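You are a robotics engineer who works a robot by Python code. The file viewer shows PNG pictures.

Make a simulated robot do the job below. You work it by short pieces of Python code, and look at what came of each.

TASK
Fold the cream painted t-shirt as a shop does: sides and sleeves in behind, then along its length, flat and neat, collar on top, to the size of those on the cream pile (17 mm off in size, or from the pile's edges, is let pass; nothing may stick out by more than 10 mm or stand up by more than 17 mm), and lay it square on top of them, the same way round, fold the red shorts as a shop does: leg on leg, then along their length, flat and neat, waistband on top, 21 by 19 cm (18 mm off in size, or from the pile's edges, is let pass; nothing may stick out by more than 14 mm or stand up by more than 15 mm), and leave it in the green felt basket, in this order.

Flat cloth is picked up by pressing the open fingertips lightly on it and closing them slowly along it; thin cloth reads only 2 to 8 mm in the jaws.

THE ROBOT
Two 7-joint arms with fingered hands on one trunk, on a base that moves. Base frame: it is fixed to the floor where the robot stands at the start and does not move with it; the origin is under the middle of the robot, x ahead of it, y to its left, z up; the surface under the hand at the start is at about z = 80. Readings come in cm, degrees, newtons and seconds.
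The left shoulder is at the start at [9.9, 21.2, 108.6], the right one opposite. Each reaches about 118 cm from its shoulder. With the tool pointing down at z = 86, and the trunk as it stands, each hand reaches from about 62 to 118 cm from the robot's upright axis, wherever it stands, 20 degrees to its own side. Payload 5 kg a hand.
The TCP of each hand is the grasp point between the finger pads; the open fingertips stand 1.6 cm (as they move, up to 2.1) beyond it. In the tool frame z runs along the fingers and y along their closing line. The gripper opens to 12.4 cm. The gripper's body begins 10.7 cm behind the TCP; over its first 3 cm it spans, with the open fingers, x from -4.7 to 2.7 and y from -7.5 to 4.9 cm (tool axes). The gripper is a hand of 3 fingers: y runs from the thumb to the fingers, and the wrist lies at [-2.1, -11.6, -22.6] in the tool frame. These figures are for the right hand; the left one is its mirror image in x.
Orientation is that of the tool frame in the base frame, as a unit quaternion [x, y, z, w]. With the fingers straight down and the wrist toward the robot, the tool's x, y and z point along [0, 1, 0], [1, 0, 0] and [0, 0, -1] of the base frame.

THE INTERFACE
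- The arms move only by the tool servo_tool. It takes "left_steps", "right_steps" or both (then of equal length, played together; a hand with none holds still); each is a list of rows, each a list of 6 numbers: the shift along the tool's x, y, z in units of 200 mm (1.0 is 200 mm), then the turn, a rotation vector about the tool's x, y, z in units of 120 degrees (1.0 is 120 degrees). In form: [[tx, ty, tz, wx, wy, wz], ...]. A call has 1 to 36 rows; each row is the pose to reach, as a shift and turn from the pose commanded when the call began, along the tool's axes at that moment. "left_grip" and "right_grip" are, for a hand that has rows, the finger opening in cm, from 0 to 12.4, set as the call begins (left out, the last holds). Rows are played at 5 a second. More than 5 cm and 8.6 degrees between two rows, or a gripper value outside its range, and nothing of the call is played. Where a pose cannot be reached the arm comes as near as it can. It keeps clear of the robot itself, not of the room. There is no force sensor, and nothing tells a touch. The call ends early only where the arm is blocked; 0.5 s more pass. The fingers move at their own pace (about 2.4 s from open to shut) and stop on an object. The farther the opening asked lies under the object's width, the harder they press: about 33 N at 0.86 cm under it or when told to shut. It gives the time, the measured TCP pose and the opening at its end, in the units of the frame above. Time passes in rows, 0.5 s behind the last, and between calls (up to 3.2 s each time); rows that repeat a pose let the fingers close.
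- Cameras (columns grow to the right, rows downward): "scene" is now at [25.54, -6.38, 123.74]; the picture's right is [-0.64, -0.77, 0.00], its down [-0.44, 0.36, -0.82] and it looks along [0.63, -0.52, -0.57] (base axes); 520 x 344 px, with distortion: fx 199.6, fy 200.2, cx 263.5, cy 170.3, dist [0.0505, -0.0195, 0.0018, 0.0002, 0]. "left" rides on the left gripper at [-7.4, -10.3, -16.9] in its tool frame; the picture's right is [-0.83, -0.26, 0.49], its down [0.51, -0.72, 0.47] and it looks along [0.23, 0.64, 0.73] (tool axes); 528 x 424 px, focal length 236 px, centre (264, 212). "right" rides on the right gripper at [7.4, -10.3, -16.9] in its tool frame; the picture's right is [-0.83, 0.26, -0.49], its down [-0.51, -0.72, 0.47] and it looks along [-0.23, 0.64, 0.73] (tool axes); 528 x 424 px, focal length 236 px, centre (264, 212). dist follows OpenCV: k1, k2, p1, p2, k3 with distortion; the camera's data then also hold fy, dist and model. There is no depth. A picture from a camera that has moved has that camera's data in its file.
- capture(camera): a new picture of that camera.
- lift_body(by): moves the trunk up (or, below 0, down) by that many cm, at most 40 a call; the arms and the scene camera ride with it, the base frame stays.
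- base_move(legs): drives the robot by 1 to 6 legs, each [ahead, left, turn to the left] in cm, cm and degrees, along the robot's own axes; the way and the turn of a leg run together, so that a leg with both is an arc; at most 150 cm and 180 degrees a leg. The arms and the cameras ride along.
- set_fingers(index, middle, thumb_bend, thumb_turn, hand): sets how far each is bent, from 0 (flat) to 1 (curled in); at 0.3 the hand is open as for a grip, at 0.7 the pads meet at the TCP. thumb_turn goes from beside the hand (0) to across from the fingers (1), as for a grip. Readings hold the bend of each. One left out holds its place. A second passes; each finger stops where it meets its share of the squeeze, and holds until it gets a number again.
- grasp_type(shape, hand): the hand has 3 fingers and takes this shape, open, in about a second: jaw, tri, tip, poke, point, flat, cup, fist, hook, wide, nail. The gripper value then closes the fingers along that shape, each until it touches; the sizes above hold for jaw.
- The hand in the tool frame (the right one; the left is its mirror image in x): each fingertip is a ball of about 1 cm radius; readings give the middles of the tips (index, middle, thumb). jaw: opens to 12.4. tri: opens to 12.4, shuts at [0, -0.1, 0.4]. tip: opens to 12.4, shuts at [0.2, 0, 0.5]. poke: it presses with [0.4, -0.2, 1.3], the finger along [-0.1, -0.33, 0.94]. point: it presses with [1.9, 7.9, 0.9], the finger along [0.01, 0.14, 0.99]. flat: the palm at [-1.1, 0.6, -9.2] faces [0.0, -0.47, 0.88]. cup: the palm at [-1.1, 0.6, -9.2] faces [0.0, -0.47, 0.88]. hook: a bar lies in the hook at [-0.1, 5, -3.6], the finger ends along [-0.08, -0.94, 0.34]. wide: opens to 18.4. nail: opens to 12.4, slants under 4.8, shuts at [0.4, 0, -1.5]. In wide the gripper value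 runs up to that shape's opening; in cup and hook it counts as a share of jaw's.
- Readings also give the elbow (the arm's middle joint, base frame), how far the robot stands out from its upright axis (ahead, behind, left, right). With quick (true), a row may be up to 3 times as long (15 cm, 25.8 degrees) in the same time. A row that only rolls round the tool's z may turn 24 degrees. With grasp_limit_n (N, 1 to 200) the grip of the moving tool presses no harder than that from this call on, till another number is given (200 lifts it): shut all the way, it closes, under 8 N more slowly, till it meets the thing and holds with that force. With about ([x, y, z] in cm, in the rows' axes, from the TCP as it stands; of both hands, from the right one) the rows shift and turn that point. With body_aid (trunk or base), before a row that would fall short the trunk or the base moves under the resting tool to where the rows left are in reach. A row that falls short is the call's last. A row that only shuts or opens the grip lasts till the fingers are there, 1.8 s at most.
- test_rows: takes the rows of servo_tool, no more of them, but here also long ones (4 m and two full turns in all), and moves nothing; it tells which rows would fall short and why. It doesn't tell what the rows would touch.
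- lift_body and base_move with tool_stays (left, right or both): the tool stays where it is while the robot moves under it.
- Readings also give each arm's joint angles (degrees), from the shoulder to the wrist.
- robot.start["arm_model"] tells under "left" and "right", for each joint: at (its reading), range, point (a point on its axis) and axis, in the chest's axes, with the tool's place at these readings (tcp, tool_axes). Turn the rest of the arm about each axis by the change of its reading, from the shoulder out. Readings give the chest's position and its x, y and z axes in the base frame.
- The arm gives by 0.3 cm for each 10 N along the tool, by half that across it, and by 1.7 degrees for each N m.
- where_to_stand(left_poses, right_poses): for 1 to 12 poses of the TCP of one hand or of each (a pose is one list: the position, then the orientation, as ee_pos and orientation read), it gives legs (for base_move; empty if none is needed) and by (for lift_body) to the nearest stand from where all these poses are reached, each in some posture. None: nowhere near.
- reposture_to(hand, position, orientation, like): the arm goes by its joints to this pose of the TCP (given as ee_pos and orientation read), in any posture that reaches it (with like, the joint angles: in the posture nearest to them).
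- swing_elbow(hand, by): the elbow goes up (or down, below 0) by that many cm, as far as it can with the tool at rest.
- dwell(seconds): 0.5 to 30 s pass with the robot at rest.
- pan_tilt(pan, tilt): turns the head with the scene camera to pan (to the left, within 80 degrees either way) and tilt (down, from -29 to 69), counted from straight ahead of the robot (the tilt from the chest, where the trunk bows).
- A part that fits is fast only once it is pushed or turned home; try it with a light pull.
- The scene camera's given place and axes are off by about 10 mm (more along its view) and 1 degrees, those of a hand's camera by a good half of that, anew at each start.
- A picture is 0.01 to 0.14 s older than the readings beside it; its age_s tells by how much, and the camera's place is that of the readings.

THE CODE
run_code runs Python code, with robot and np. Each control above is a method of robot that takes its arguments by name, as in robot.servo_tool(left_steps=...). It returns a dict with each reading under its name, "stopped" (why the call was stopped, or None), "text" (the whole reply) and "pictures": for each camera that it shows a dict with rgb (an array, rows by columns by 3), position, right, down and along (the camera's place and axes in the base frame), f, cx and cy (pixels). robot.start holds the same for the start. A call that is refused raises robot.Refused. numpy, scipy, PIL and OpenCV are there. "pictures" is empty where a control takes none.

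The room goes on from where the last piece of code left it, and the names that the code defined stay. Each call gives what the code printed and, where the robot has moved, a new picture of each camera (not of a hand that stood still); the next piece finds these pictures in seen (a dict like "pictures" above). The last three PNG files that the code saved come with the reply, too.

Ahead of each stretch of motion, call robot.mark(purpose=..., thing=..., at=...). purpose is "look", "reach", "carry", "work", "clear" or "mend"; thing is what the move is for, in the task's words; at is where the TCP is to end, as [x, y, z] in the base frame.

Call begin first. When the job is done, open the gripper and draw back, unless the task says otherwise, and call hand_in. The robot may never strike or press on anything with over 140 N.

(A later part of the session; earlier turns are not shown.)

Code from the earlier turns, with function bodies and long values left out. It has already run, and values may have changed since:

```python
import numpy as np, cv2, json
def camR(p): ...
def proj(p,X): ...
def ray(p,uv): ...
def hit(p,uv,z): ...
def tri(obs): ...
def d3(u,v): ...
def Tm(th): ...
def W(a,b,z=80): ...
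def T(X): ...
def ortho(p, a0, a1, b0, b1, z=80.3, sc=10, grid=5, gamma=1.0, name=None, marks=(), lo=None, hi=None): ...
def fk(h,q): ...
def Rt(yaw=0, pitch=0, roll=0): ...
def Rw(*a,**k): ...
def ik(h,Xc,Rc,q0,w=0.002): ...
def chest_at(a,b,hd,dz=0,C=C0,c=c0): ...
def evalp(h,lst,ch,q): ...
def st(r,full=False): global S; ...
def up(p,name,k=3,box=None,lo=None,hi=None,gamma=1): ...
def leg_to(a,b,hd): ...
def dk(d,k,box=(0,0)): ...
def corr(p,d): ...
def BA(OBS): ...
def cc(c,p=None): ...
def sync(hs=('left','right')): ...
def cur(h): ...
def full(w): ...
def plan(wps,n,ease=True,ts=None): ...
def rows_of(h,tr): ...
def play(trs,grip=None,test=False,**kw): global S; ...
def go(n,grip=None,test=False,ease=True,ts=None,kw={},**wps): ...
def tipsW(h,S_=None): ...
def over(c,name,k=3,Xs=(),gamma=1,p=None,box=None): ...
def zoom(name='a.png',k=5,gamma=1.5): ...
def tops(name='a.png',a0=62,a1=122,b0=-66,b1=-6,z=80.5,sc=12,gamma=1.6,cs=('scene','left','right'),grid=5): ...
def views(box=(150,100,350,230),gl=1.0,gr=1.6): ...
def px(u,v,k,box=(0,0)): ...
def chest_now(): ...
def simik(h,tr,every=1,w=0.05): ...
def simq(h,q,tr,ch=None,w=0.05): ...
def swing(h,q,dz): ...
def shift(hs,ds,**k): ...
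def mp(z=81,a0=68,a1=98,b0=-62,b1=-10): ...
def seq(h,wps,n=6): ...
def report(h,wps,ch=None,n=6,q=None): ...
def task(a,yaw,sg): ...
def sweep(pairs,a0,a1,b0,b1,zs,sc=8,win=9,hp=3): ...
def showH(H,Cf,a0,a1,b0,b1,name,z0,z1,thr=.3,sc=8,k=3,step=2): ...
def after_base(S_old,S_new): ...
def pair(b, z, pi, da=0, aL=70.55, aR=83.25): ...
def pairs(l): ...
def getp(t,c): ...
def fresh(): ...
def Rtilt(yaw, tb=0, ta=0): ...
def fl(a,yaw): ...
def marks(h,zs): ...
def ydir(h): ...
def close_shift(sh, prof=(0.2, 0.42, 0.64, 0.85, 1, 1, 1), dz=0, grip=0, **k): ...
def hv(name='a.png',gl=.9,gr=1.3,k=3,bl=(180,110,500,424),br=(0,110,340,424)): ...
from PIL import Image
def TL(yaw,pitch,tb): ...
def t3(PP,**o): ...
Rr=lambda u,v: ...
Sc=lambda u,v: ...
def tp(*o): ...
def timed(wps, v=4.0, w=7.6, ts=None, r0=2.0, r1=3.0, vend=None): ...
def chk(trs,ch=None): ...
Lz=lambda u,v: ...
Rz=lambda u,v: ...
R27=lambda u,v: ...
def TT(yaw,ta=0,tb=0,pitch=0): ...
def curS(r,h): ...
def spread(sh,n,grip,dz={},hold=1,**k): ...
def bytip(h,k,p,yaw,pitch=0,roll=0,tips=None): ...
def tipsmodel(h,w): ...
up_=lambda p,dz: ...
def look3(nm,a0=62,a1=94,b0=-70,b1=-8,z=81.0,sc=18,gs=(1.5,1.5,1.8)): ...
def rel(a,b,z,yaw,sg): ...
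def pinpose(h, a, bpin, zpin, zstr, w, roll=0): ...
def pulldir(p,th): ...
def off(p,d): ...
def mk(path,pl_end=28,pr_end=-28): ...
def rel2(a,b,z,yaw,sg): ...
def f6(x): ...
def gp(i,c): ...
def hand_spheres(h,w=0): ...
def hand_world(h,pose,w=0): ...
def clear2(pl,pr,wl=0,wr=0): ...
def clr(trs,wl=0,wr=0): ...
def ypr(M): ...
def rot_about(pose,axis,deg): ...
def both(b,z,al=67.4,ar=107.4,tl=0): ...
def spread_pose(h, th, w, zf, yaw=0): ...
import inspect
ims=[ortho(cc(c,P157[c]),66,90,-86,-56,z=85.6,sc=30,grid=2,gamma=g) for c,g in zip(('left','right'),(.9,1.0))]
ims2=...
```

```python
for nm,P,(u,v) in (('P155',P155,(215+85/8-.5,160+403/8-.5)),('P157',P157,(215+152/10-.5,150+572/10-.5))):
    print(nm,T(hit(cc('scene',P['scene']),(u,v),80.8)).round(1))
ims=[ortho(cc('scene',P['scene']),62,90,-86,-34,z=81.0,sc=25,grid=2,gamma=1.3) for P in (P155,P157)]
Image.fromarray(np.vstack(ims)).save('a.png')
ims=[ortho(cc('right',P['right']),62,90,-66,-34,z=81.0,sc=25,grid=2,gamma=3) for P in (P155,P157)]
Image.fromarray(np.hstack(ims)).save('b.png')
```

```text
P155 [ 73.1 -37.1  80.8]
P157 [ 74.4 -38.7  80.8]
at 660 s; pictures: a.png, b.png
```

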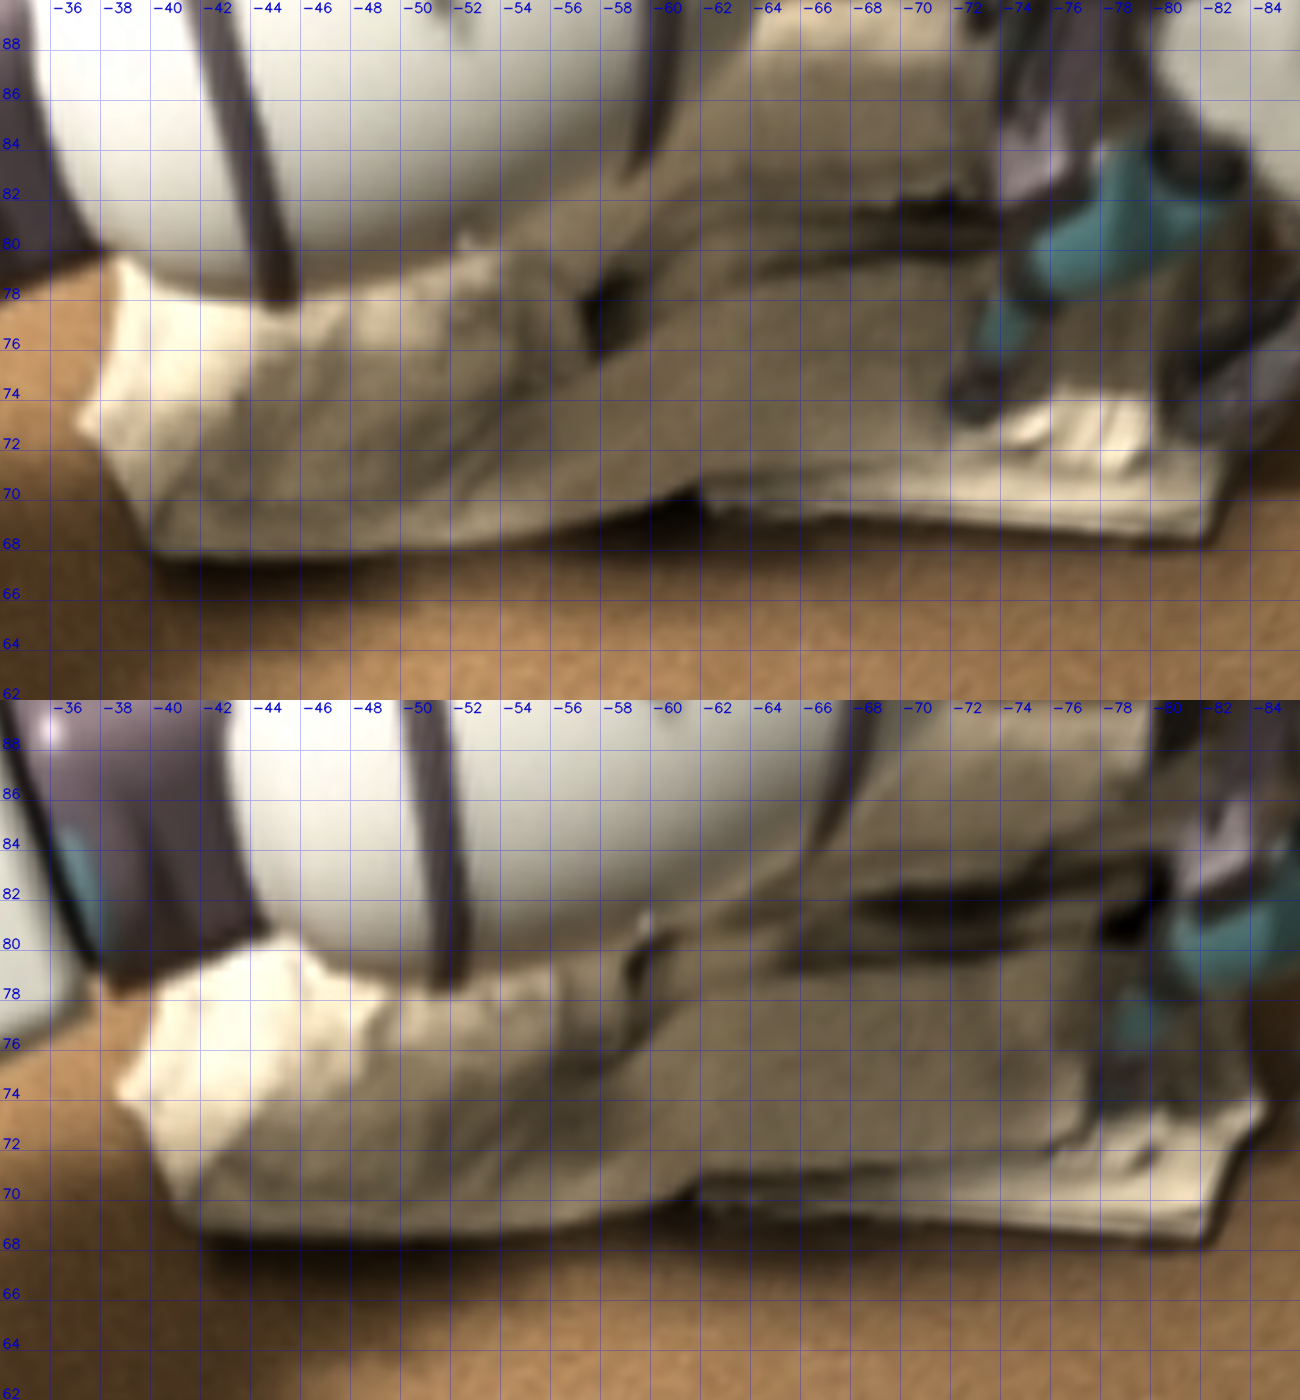

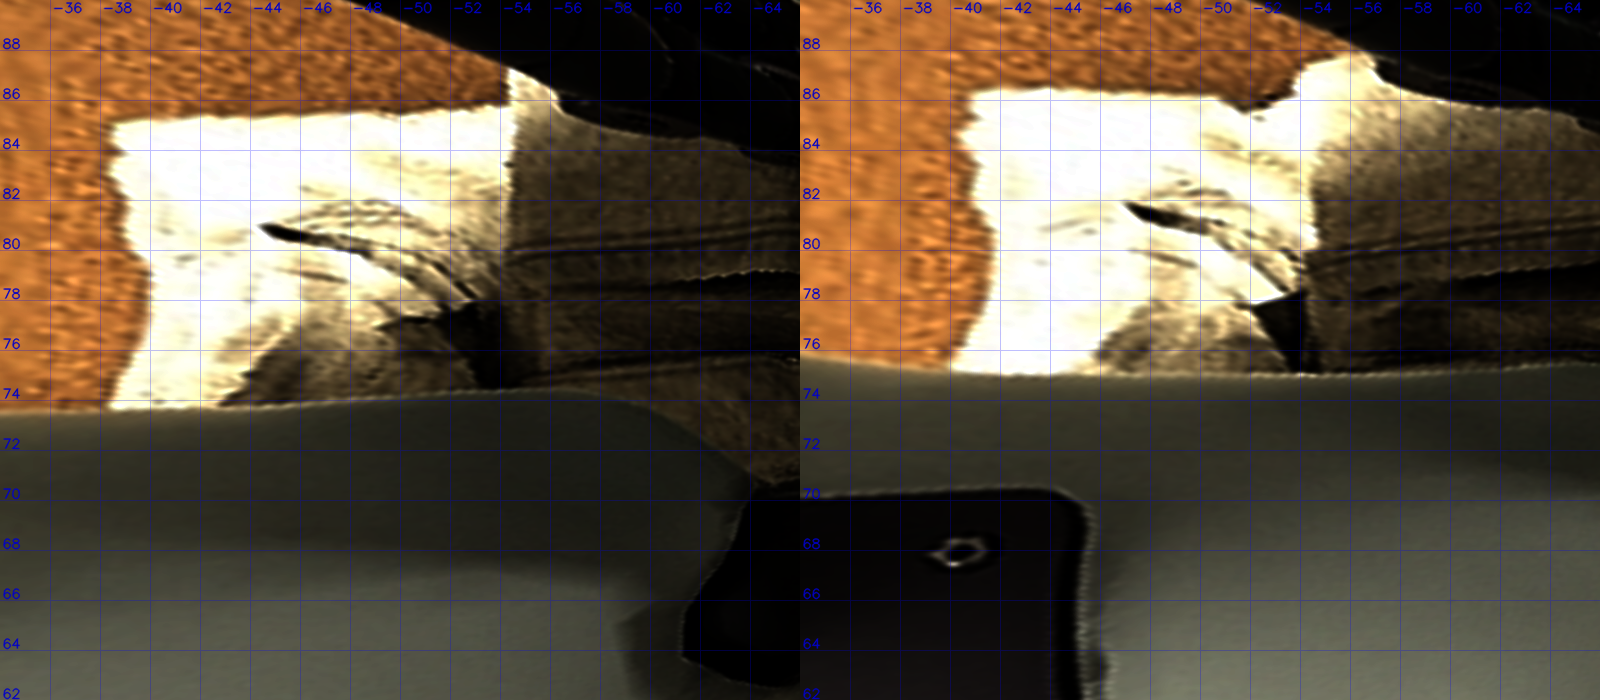

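```python
robot.mark(purpose="mend",thing="cream painted t-shirt",at=[float(x) for x in W(83.3,-84.0,85.9)])
L0=cur('left')
Rr=[(82.9,-81.2,88.5,90,0,0),(82.7,-81.7,87.8,90,0,0),(82.6,-81.9,86.9,90,0,0),(82.6,-81.9,86.2,90,0,0),(82.6,-81.9,85.85,90,0,0)]
Ll=[L0]*5
for f in (.12,.3,.5,.7,.88,1):
    Rr.append((82.6+.7*f,-81.9-2.0*f,85.85,90,0,0)); Ll.append((L0[0]-.3*f,L0[1]-3.1*f,85.8,-90,0,0))
tr={'left':[np.array(x,float) for x in Ll],'right':[np.array(x,float) for x in Rr]}
tr={h:np.array(v) for h,v in tr.items()}
clr(tr,5.5,5.5); chk(tr)
r=play(tr)
fresh(); P158={k:dict(v) for k,v in seen.items()}
over('right','c.png',k=7,gamma=.9,p=P158['right'],box=(100,100,330,320))
over('left','b.png',k=5,gamma=1.0,p=P158['left'],box=(60,200,380,424))
over('scene','a.png',k=10,gamma=1.2,p=P158['scene'],box=(215,150,385,235))
for h in ('left','right'): print(h,np.round([T(x) for x in tipsW(h)],1).tolist())
```

```text
hand clearance 3.8
left 11 rows; maxstep 1.0 |q6|min 61.0 err 0.0 marg 22.0 end [ 82.  -1. -76.  80.  67. -61. -17.] elb [ 59. -30. 105.]
right 11 rows; maxstep 1.0 |q6|min 74.0 err 0.0 marg 40.0 end [ 78.  56. -61.  78. 109. -75. -79.] elb [  43. -105.  113.]
t 663.0 stopped None wall 31s ["left joints allow a turn about the tool's z of", "right joints allow a turn about the tool's z of"]
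  left [ 71.   -82.99  86.03] err [0.   0.11 0.23] rot [0.2 0.1 0. ] w 5.41 tipz [85.48 85.47 85.67] tips [[-0.8, 3.67, 0.53], [1.52, 3.73, 0.55], [0.04, -3.76, 0.38]] elb [ 59. -30. 105.] q [ 82.  -2. -76.  80.  67. -62. -17.]
  right [ 83.18 -84.    85.84] err [-0.12 -0.1  -0.01] rot [-0.4  0.1  0. ] w 5.4 tipz [85.44 85.37 85.42] tips [[0.94, 3.76, 0.43], [-1.55, 3.65, 0.5], [0.0, -3.72, 0.39]] elb [  42. -106.  114.] q [ 78.  56. -62.  78. 109. -75. -79.]
left [[70.2, -86.7, 85.5], [72.5, -86.7, 85.5], [71.0, -79.2, 85.7]]
right [[82.2, -80.2, 85.4], [84.7, -80.3, 85.4], [83.2, -87.7, 85.4]]
at 663 s; pictures: scene, right, left, c.png, b.png, a.png
```

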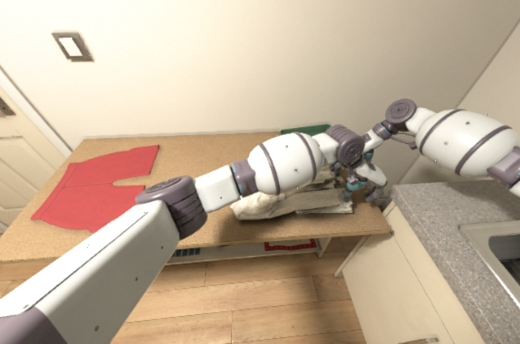

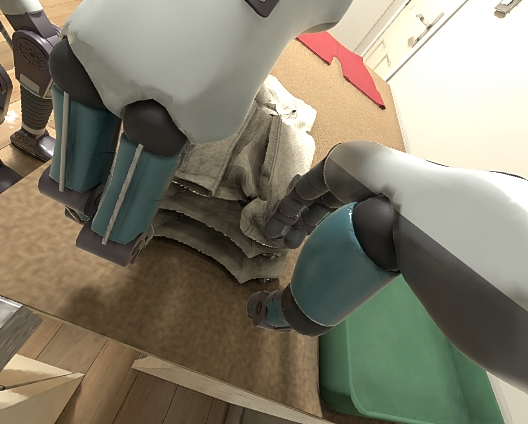

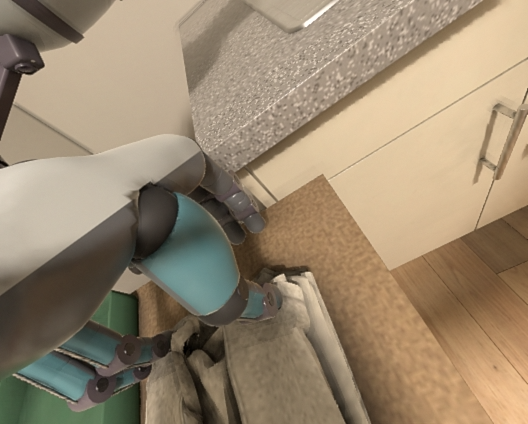

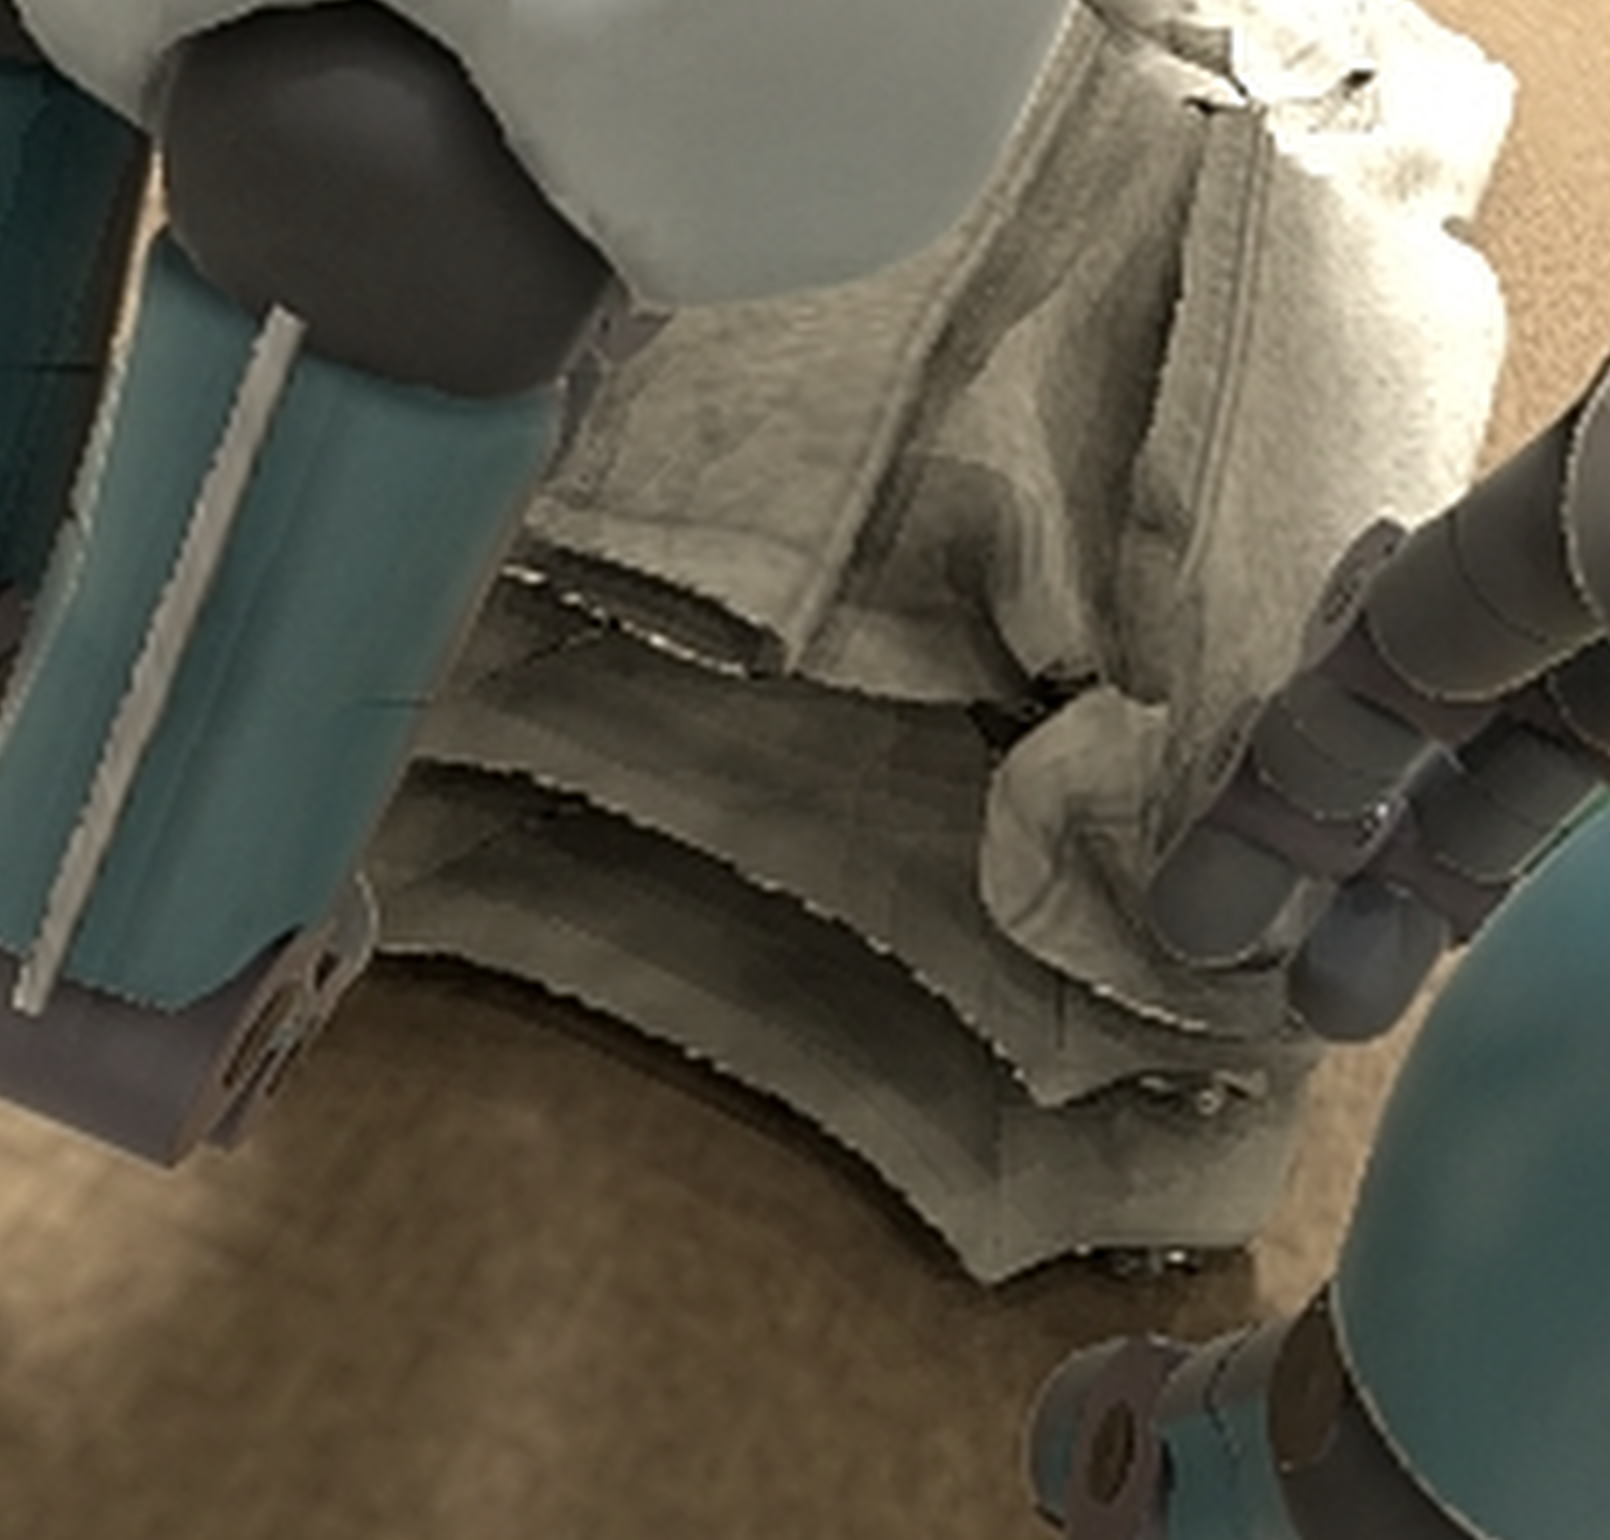

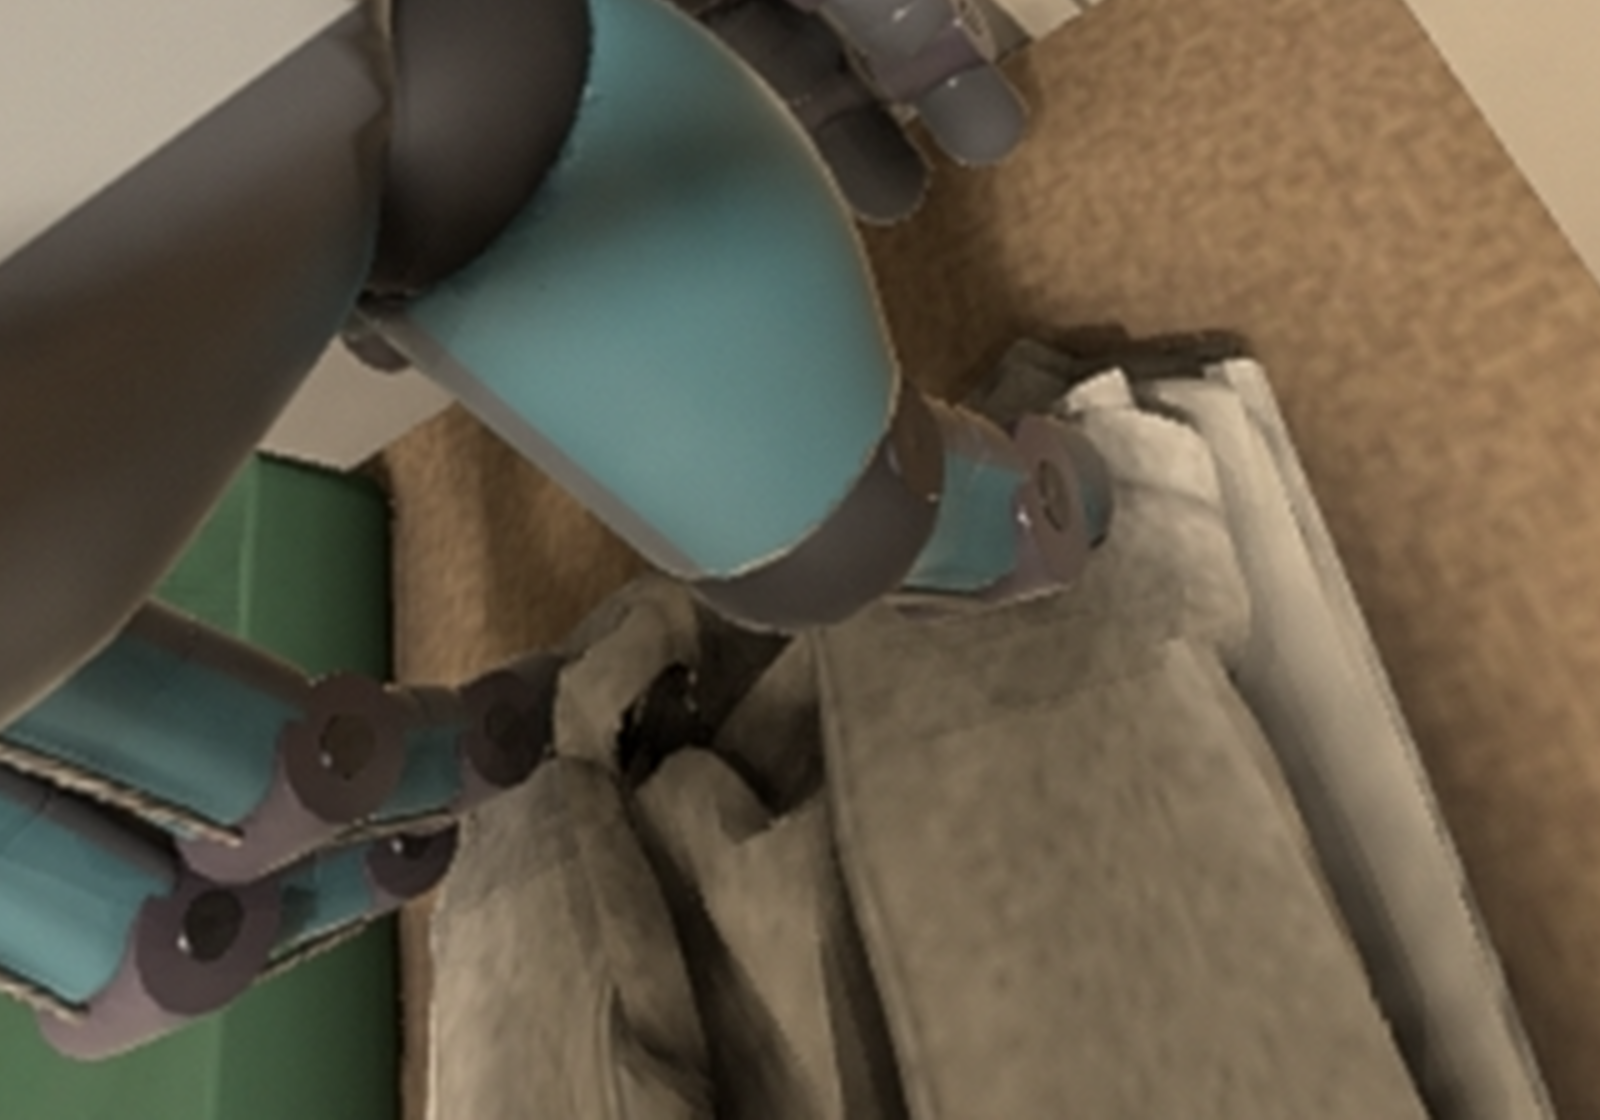

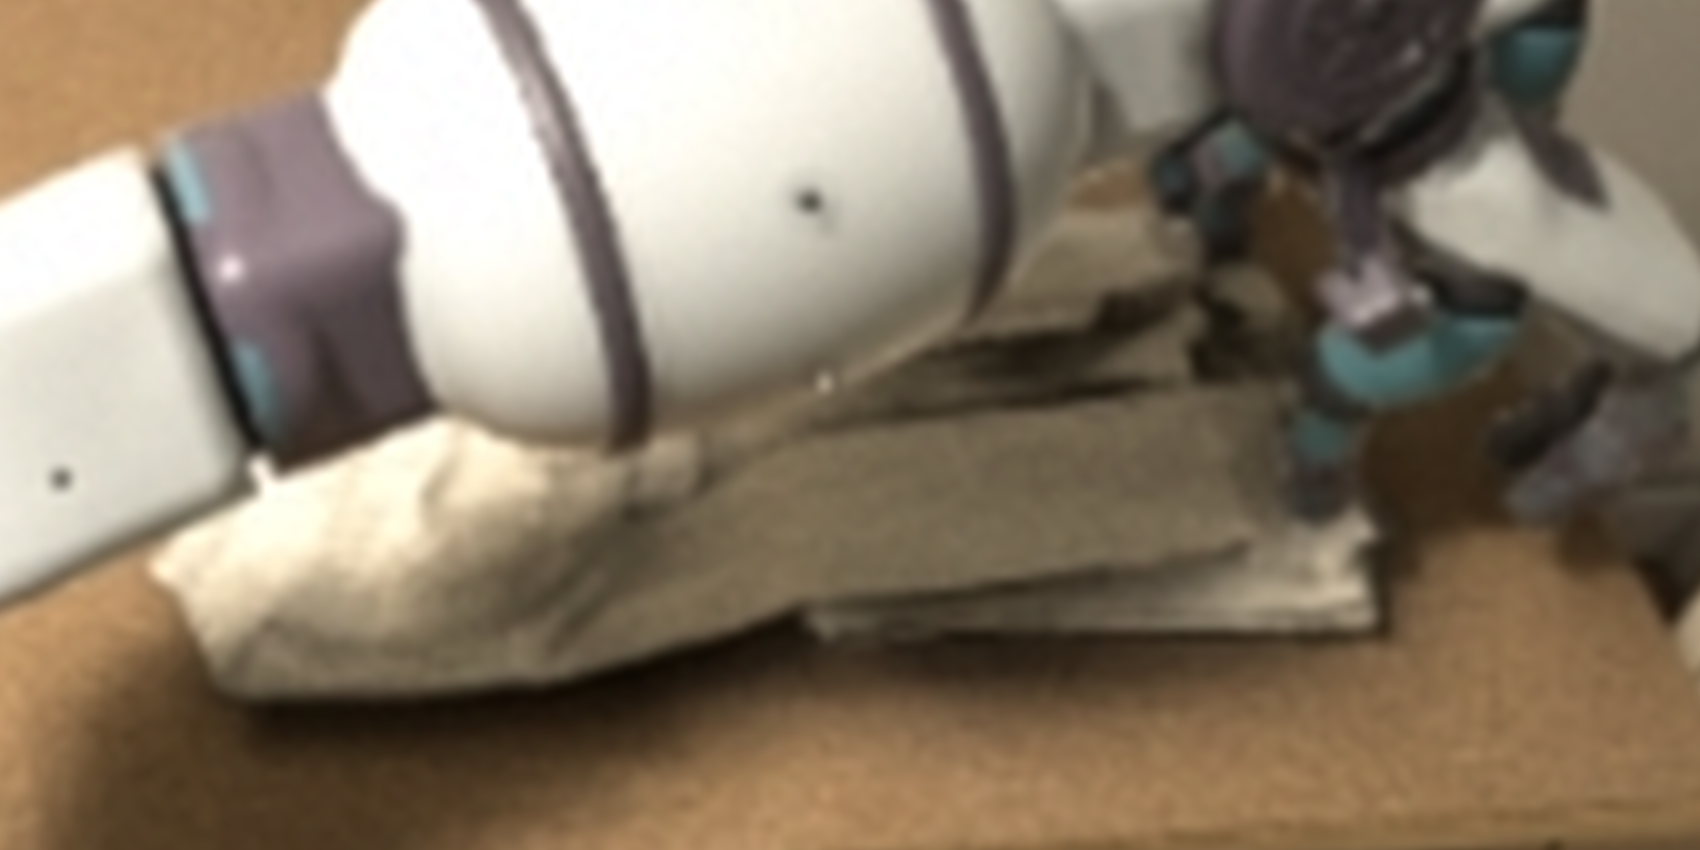

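```python
tr=timed({'right':[(83.2,-84.0,87.5,90,2,0),(83.6,-82.6,90.5,90,8,0)]},v=1.4,r0=1.5,r1=1.5)
r=play(tr)
fresh(); P159={k:dict(v) for k,v in seen.items()}
over('right','c.png',k=9,gamma=.8,p=P159['right'],box=(130,130,320,320))
over('left','b.png',k=6,gamma=.9,p=P159['left'],box=(100,260,380,424))
ims=[ortho(cc(c,P159[c]),66,90,-86,-56,z=85.6,sc=30,grid=2,gamma=g) for c,g in zip(('left','right'),(.9,.9))]
Image.fromarray(np.hstack(ims)).save('a.png')
```

```text
t 664.9 stopped None wall 18s ["right joints allow a turn about the tool's z of"]
  right [ 83.56 -82.69  90.67] err [-0.04 -0.09  0.17] rot [0.1 0.1 0.2] w 5.42 tipz [90.68 90.68 89.77] tips [[0.86, 3.69, 0.51], [-1.55, 3.65, 0.5], [0.0, -3.72, 0.39]] elb [  42. -106.  114.] q [ 78.  57. -58.  77. 116. -78. -80.]
at 665 s; pictures: scene, right, c.png, b.png, a.png
```

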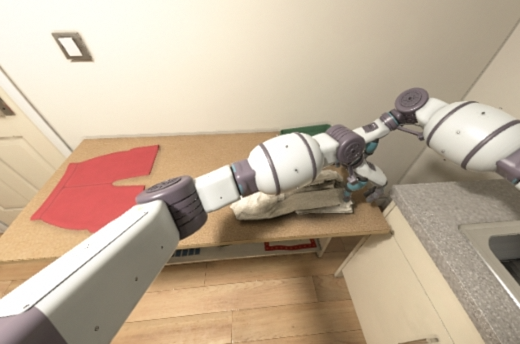

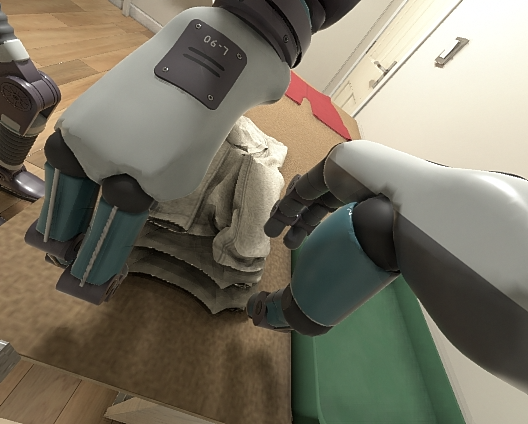

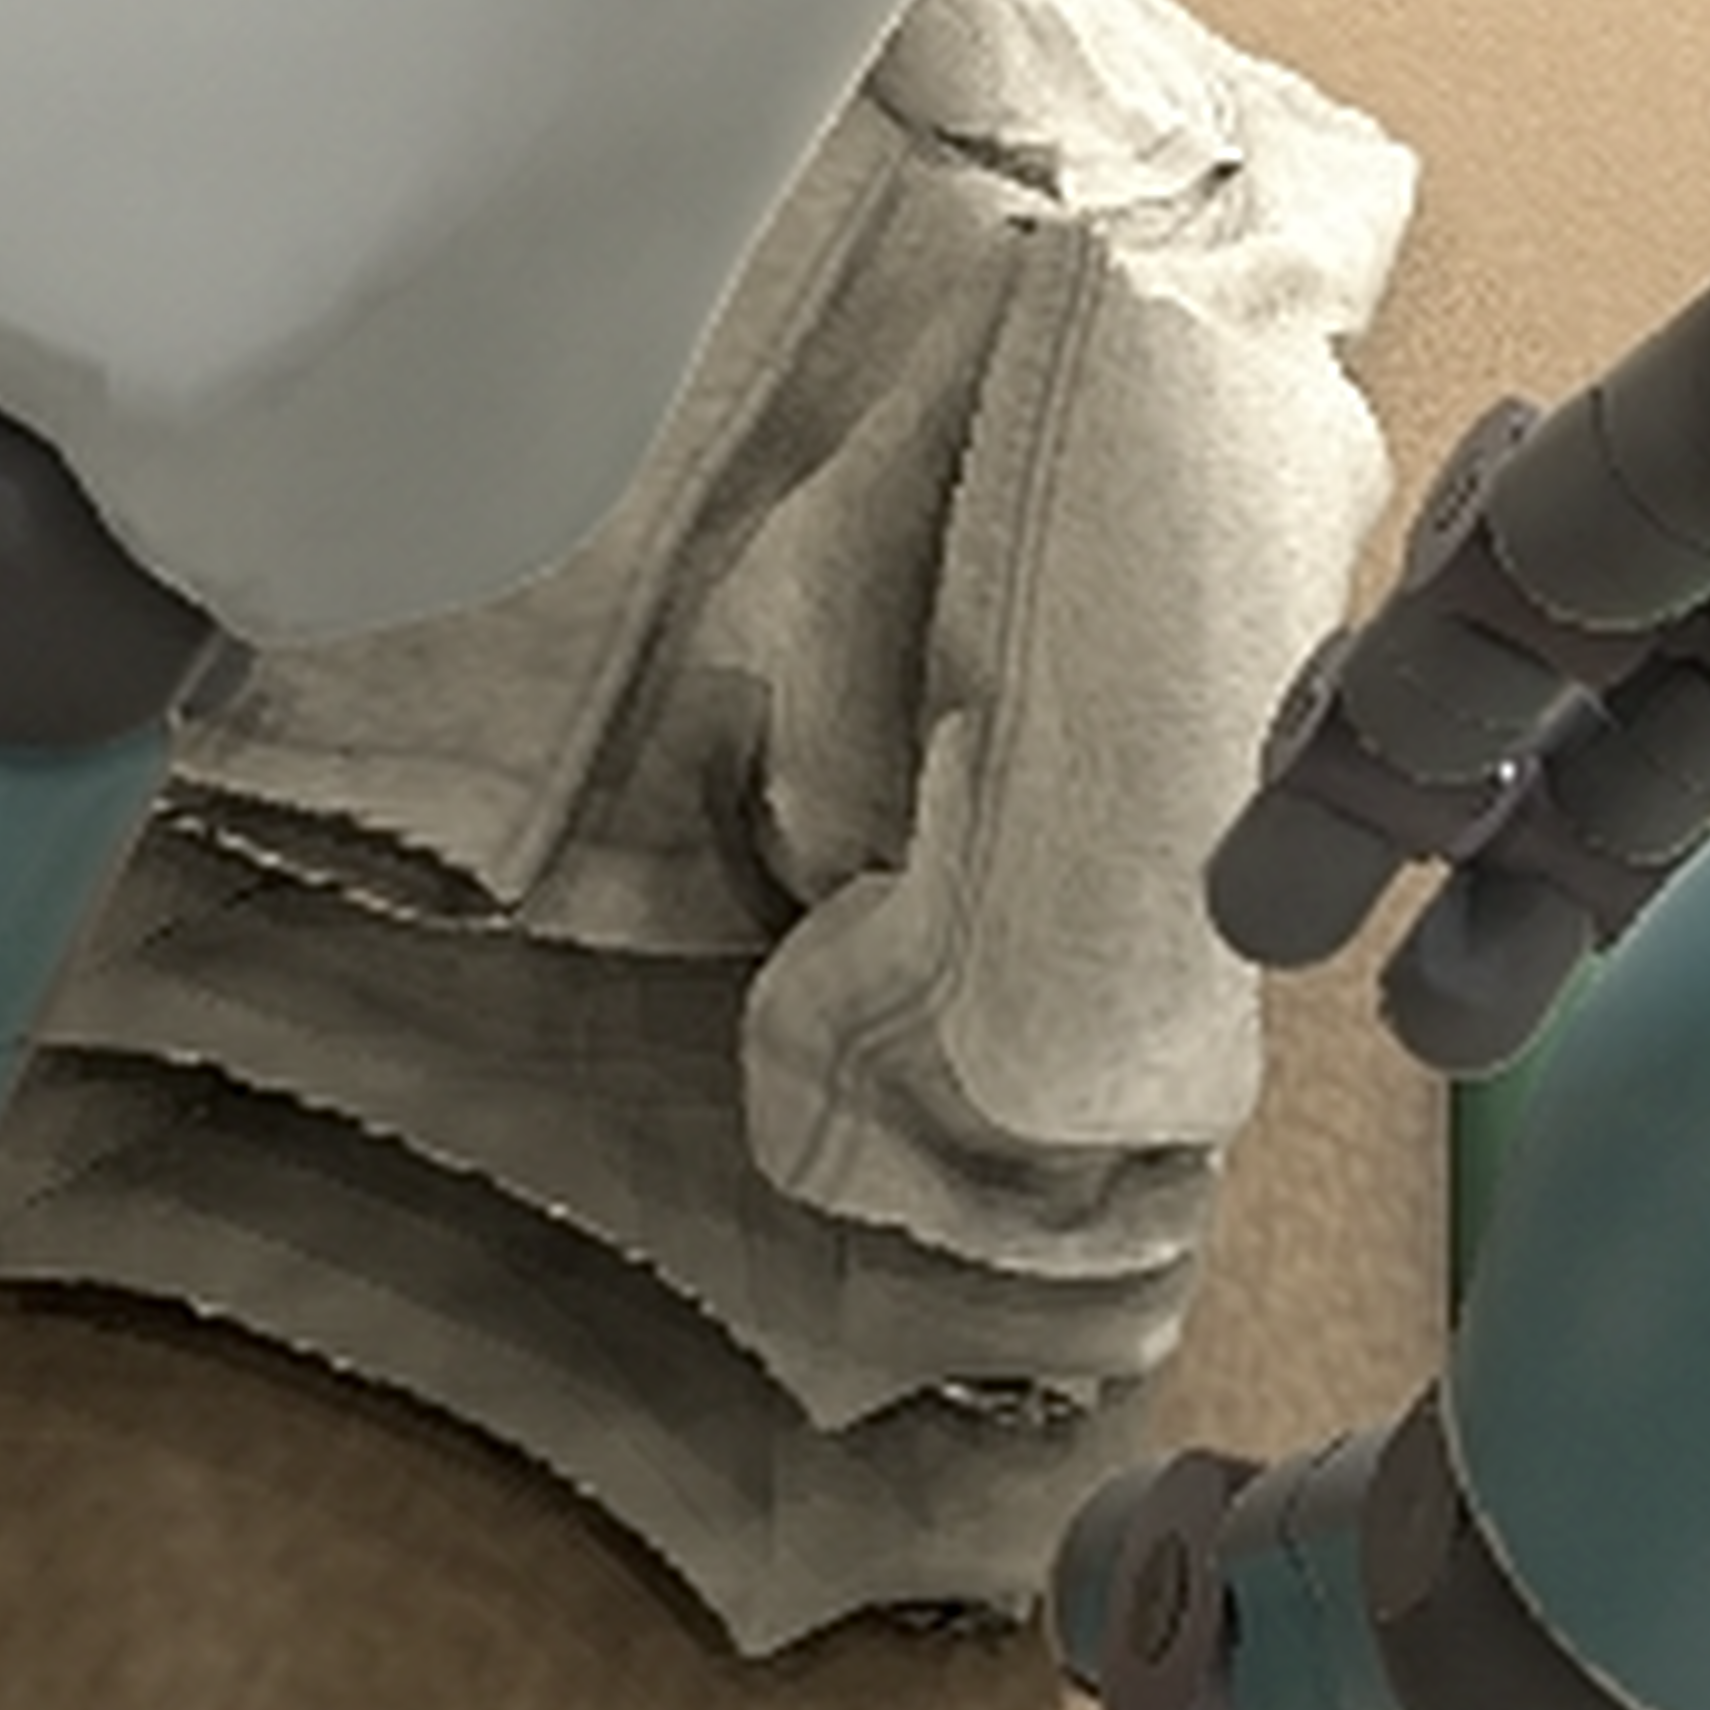

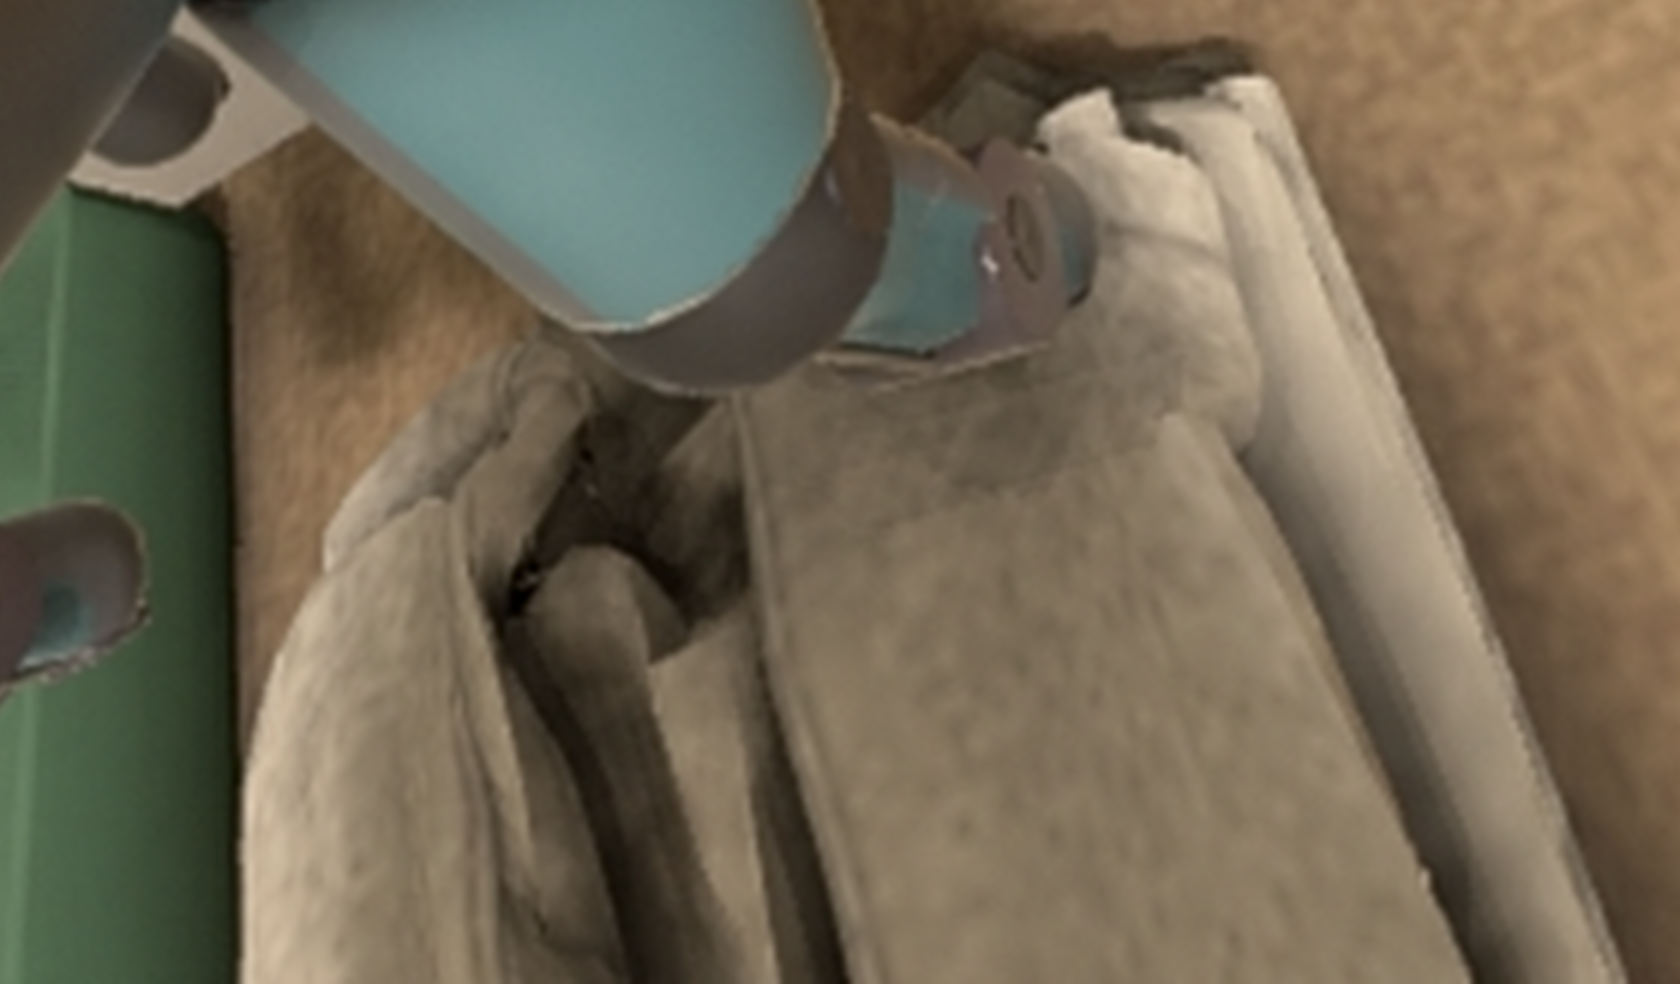

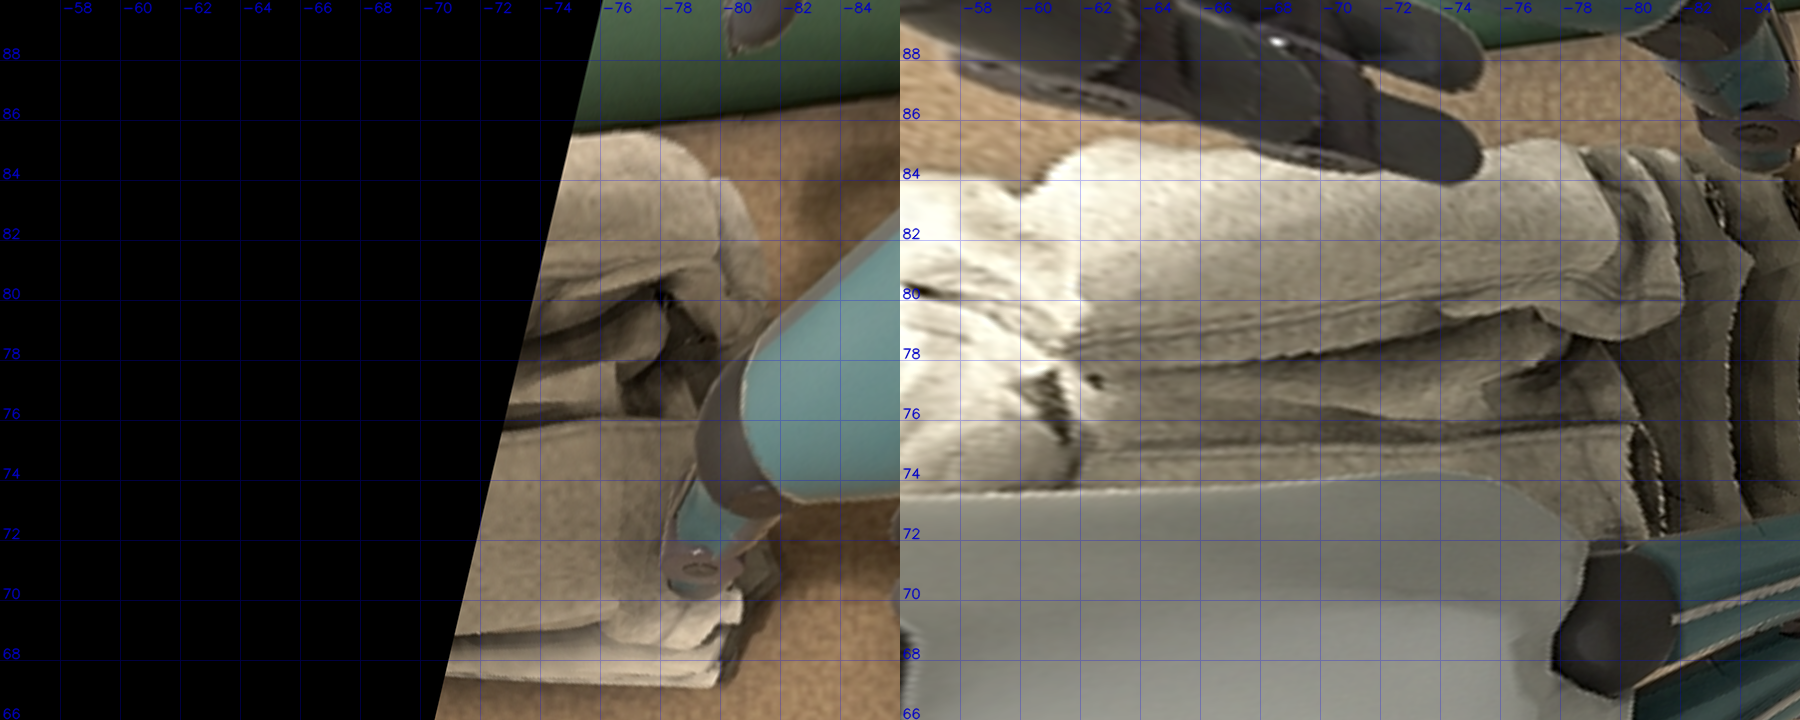

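```python
ims=[ortho(cc('right',P['right']),66,92,-66,-34,z=81.0,sc=25,grid=2,gamma=1.8) for P in (P154,P159)]
Image.fromarray(np.hstack(ims)).save('b.png')
cams=[cc('right',P158['right']),cc('right',P159['right'])]
H,Cf=sweep(cams,72,88,-84,-58,np.arange(83.5,89.51,.15),sc=8,win=9,hp=4)
showH(H,Cf,72,88,-84,-58,'c.png',84,89,thr=.3,sc=8,k=6,step=1.)
```

```text
at 665 s; pictures: b.png, c.png
```

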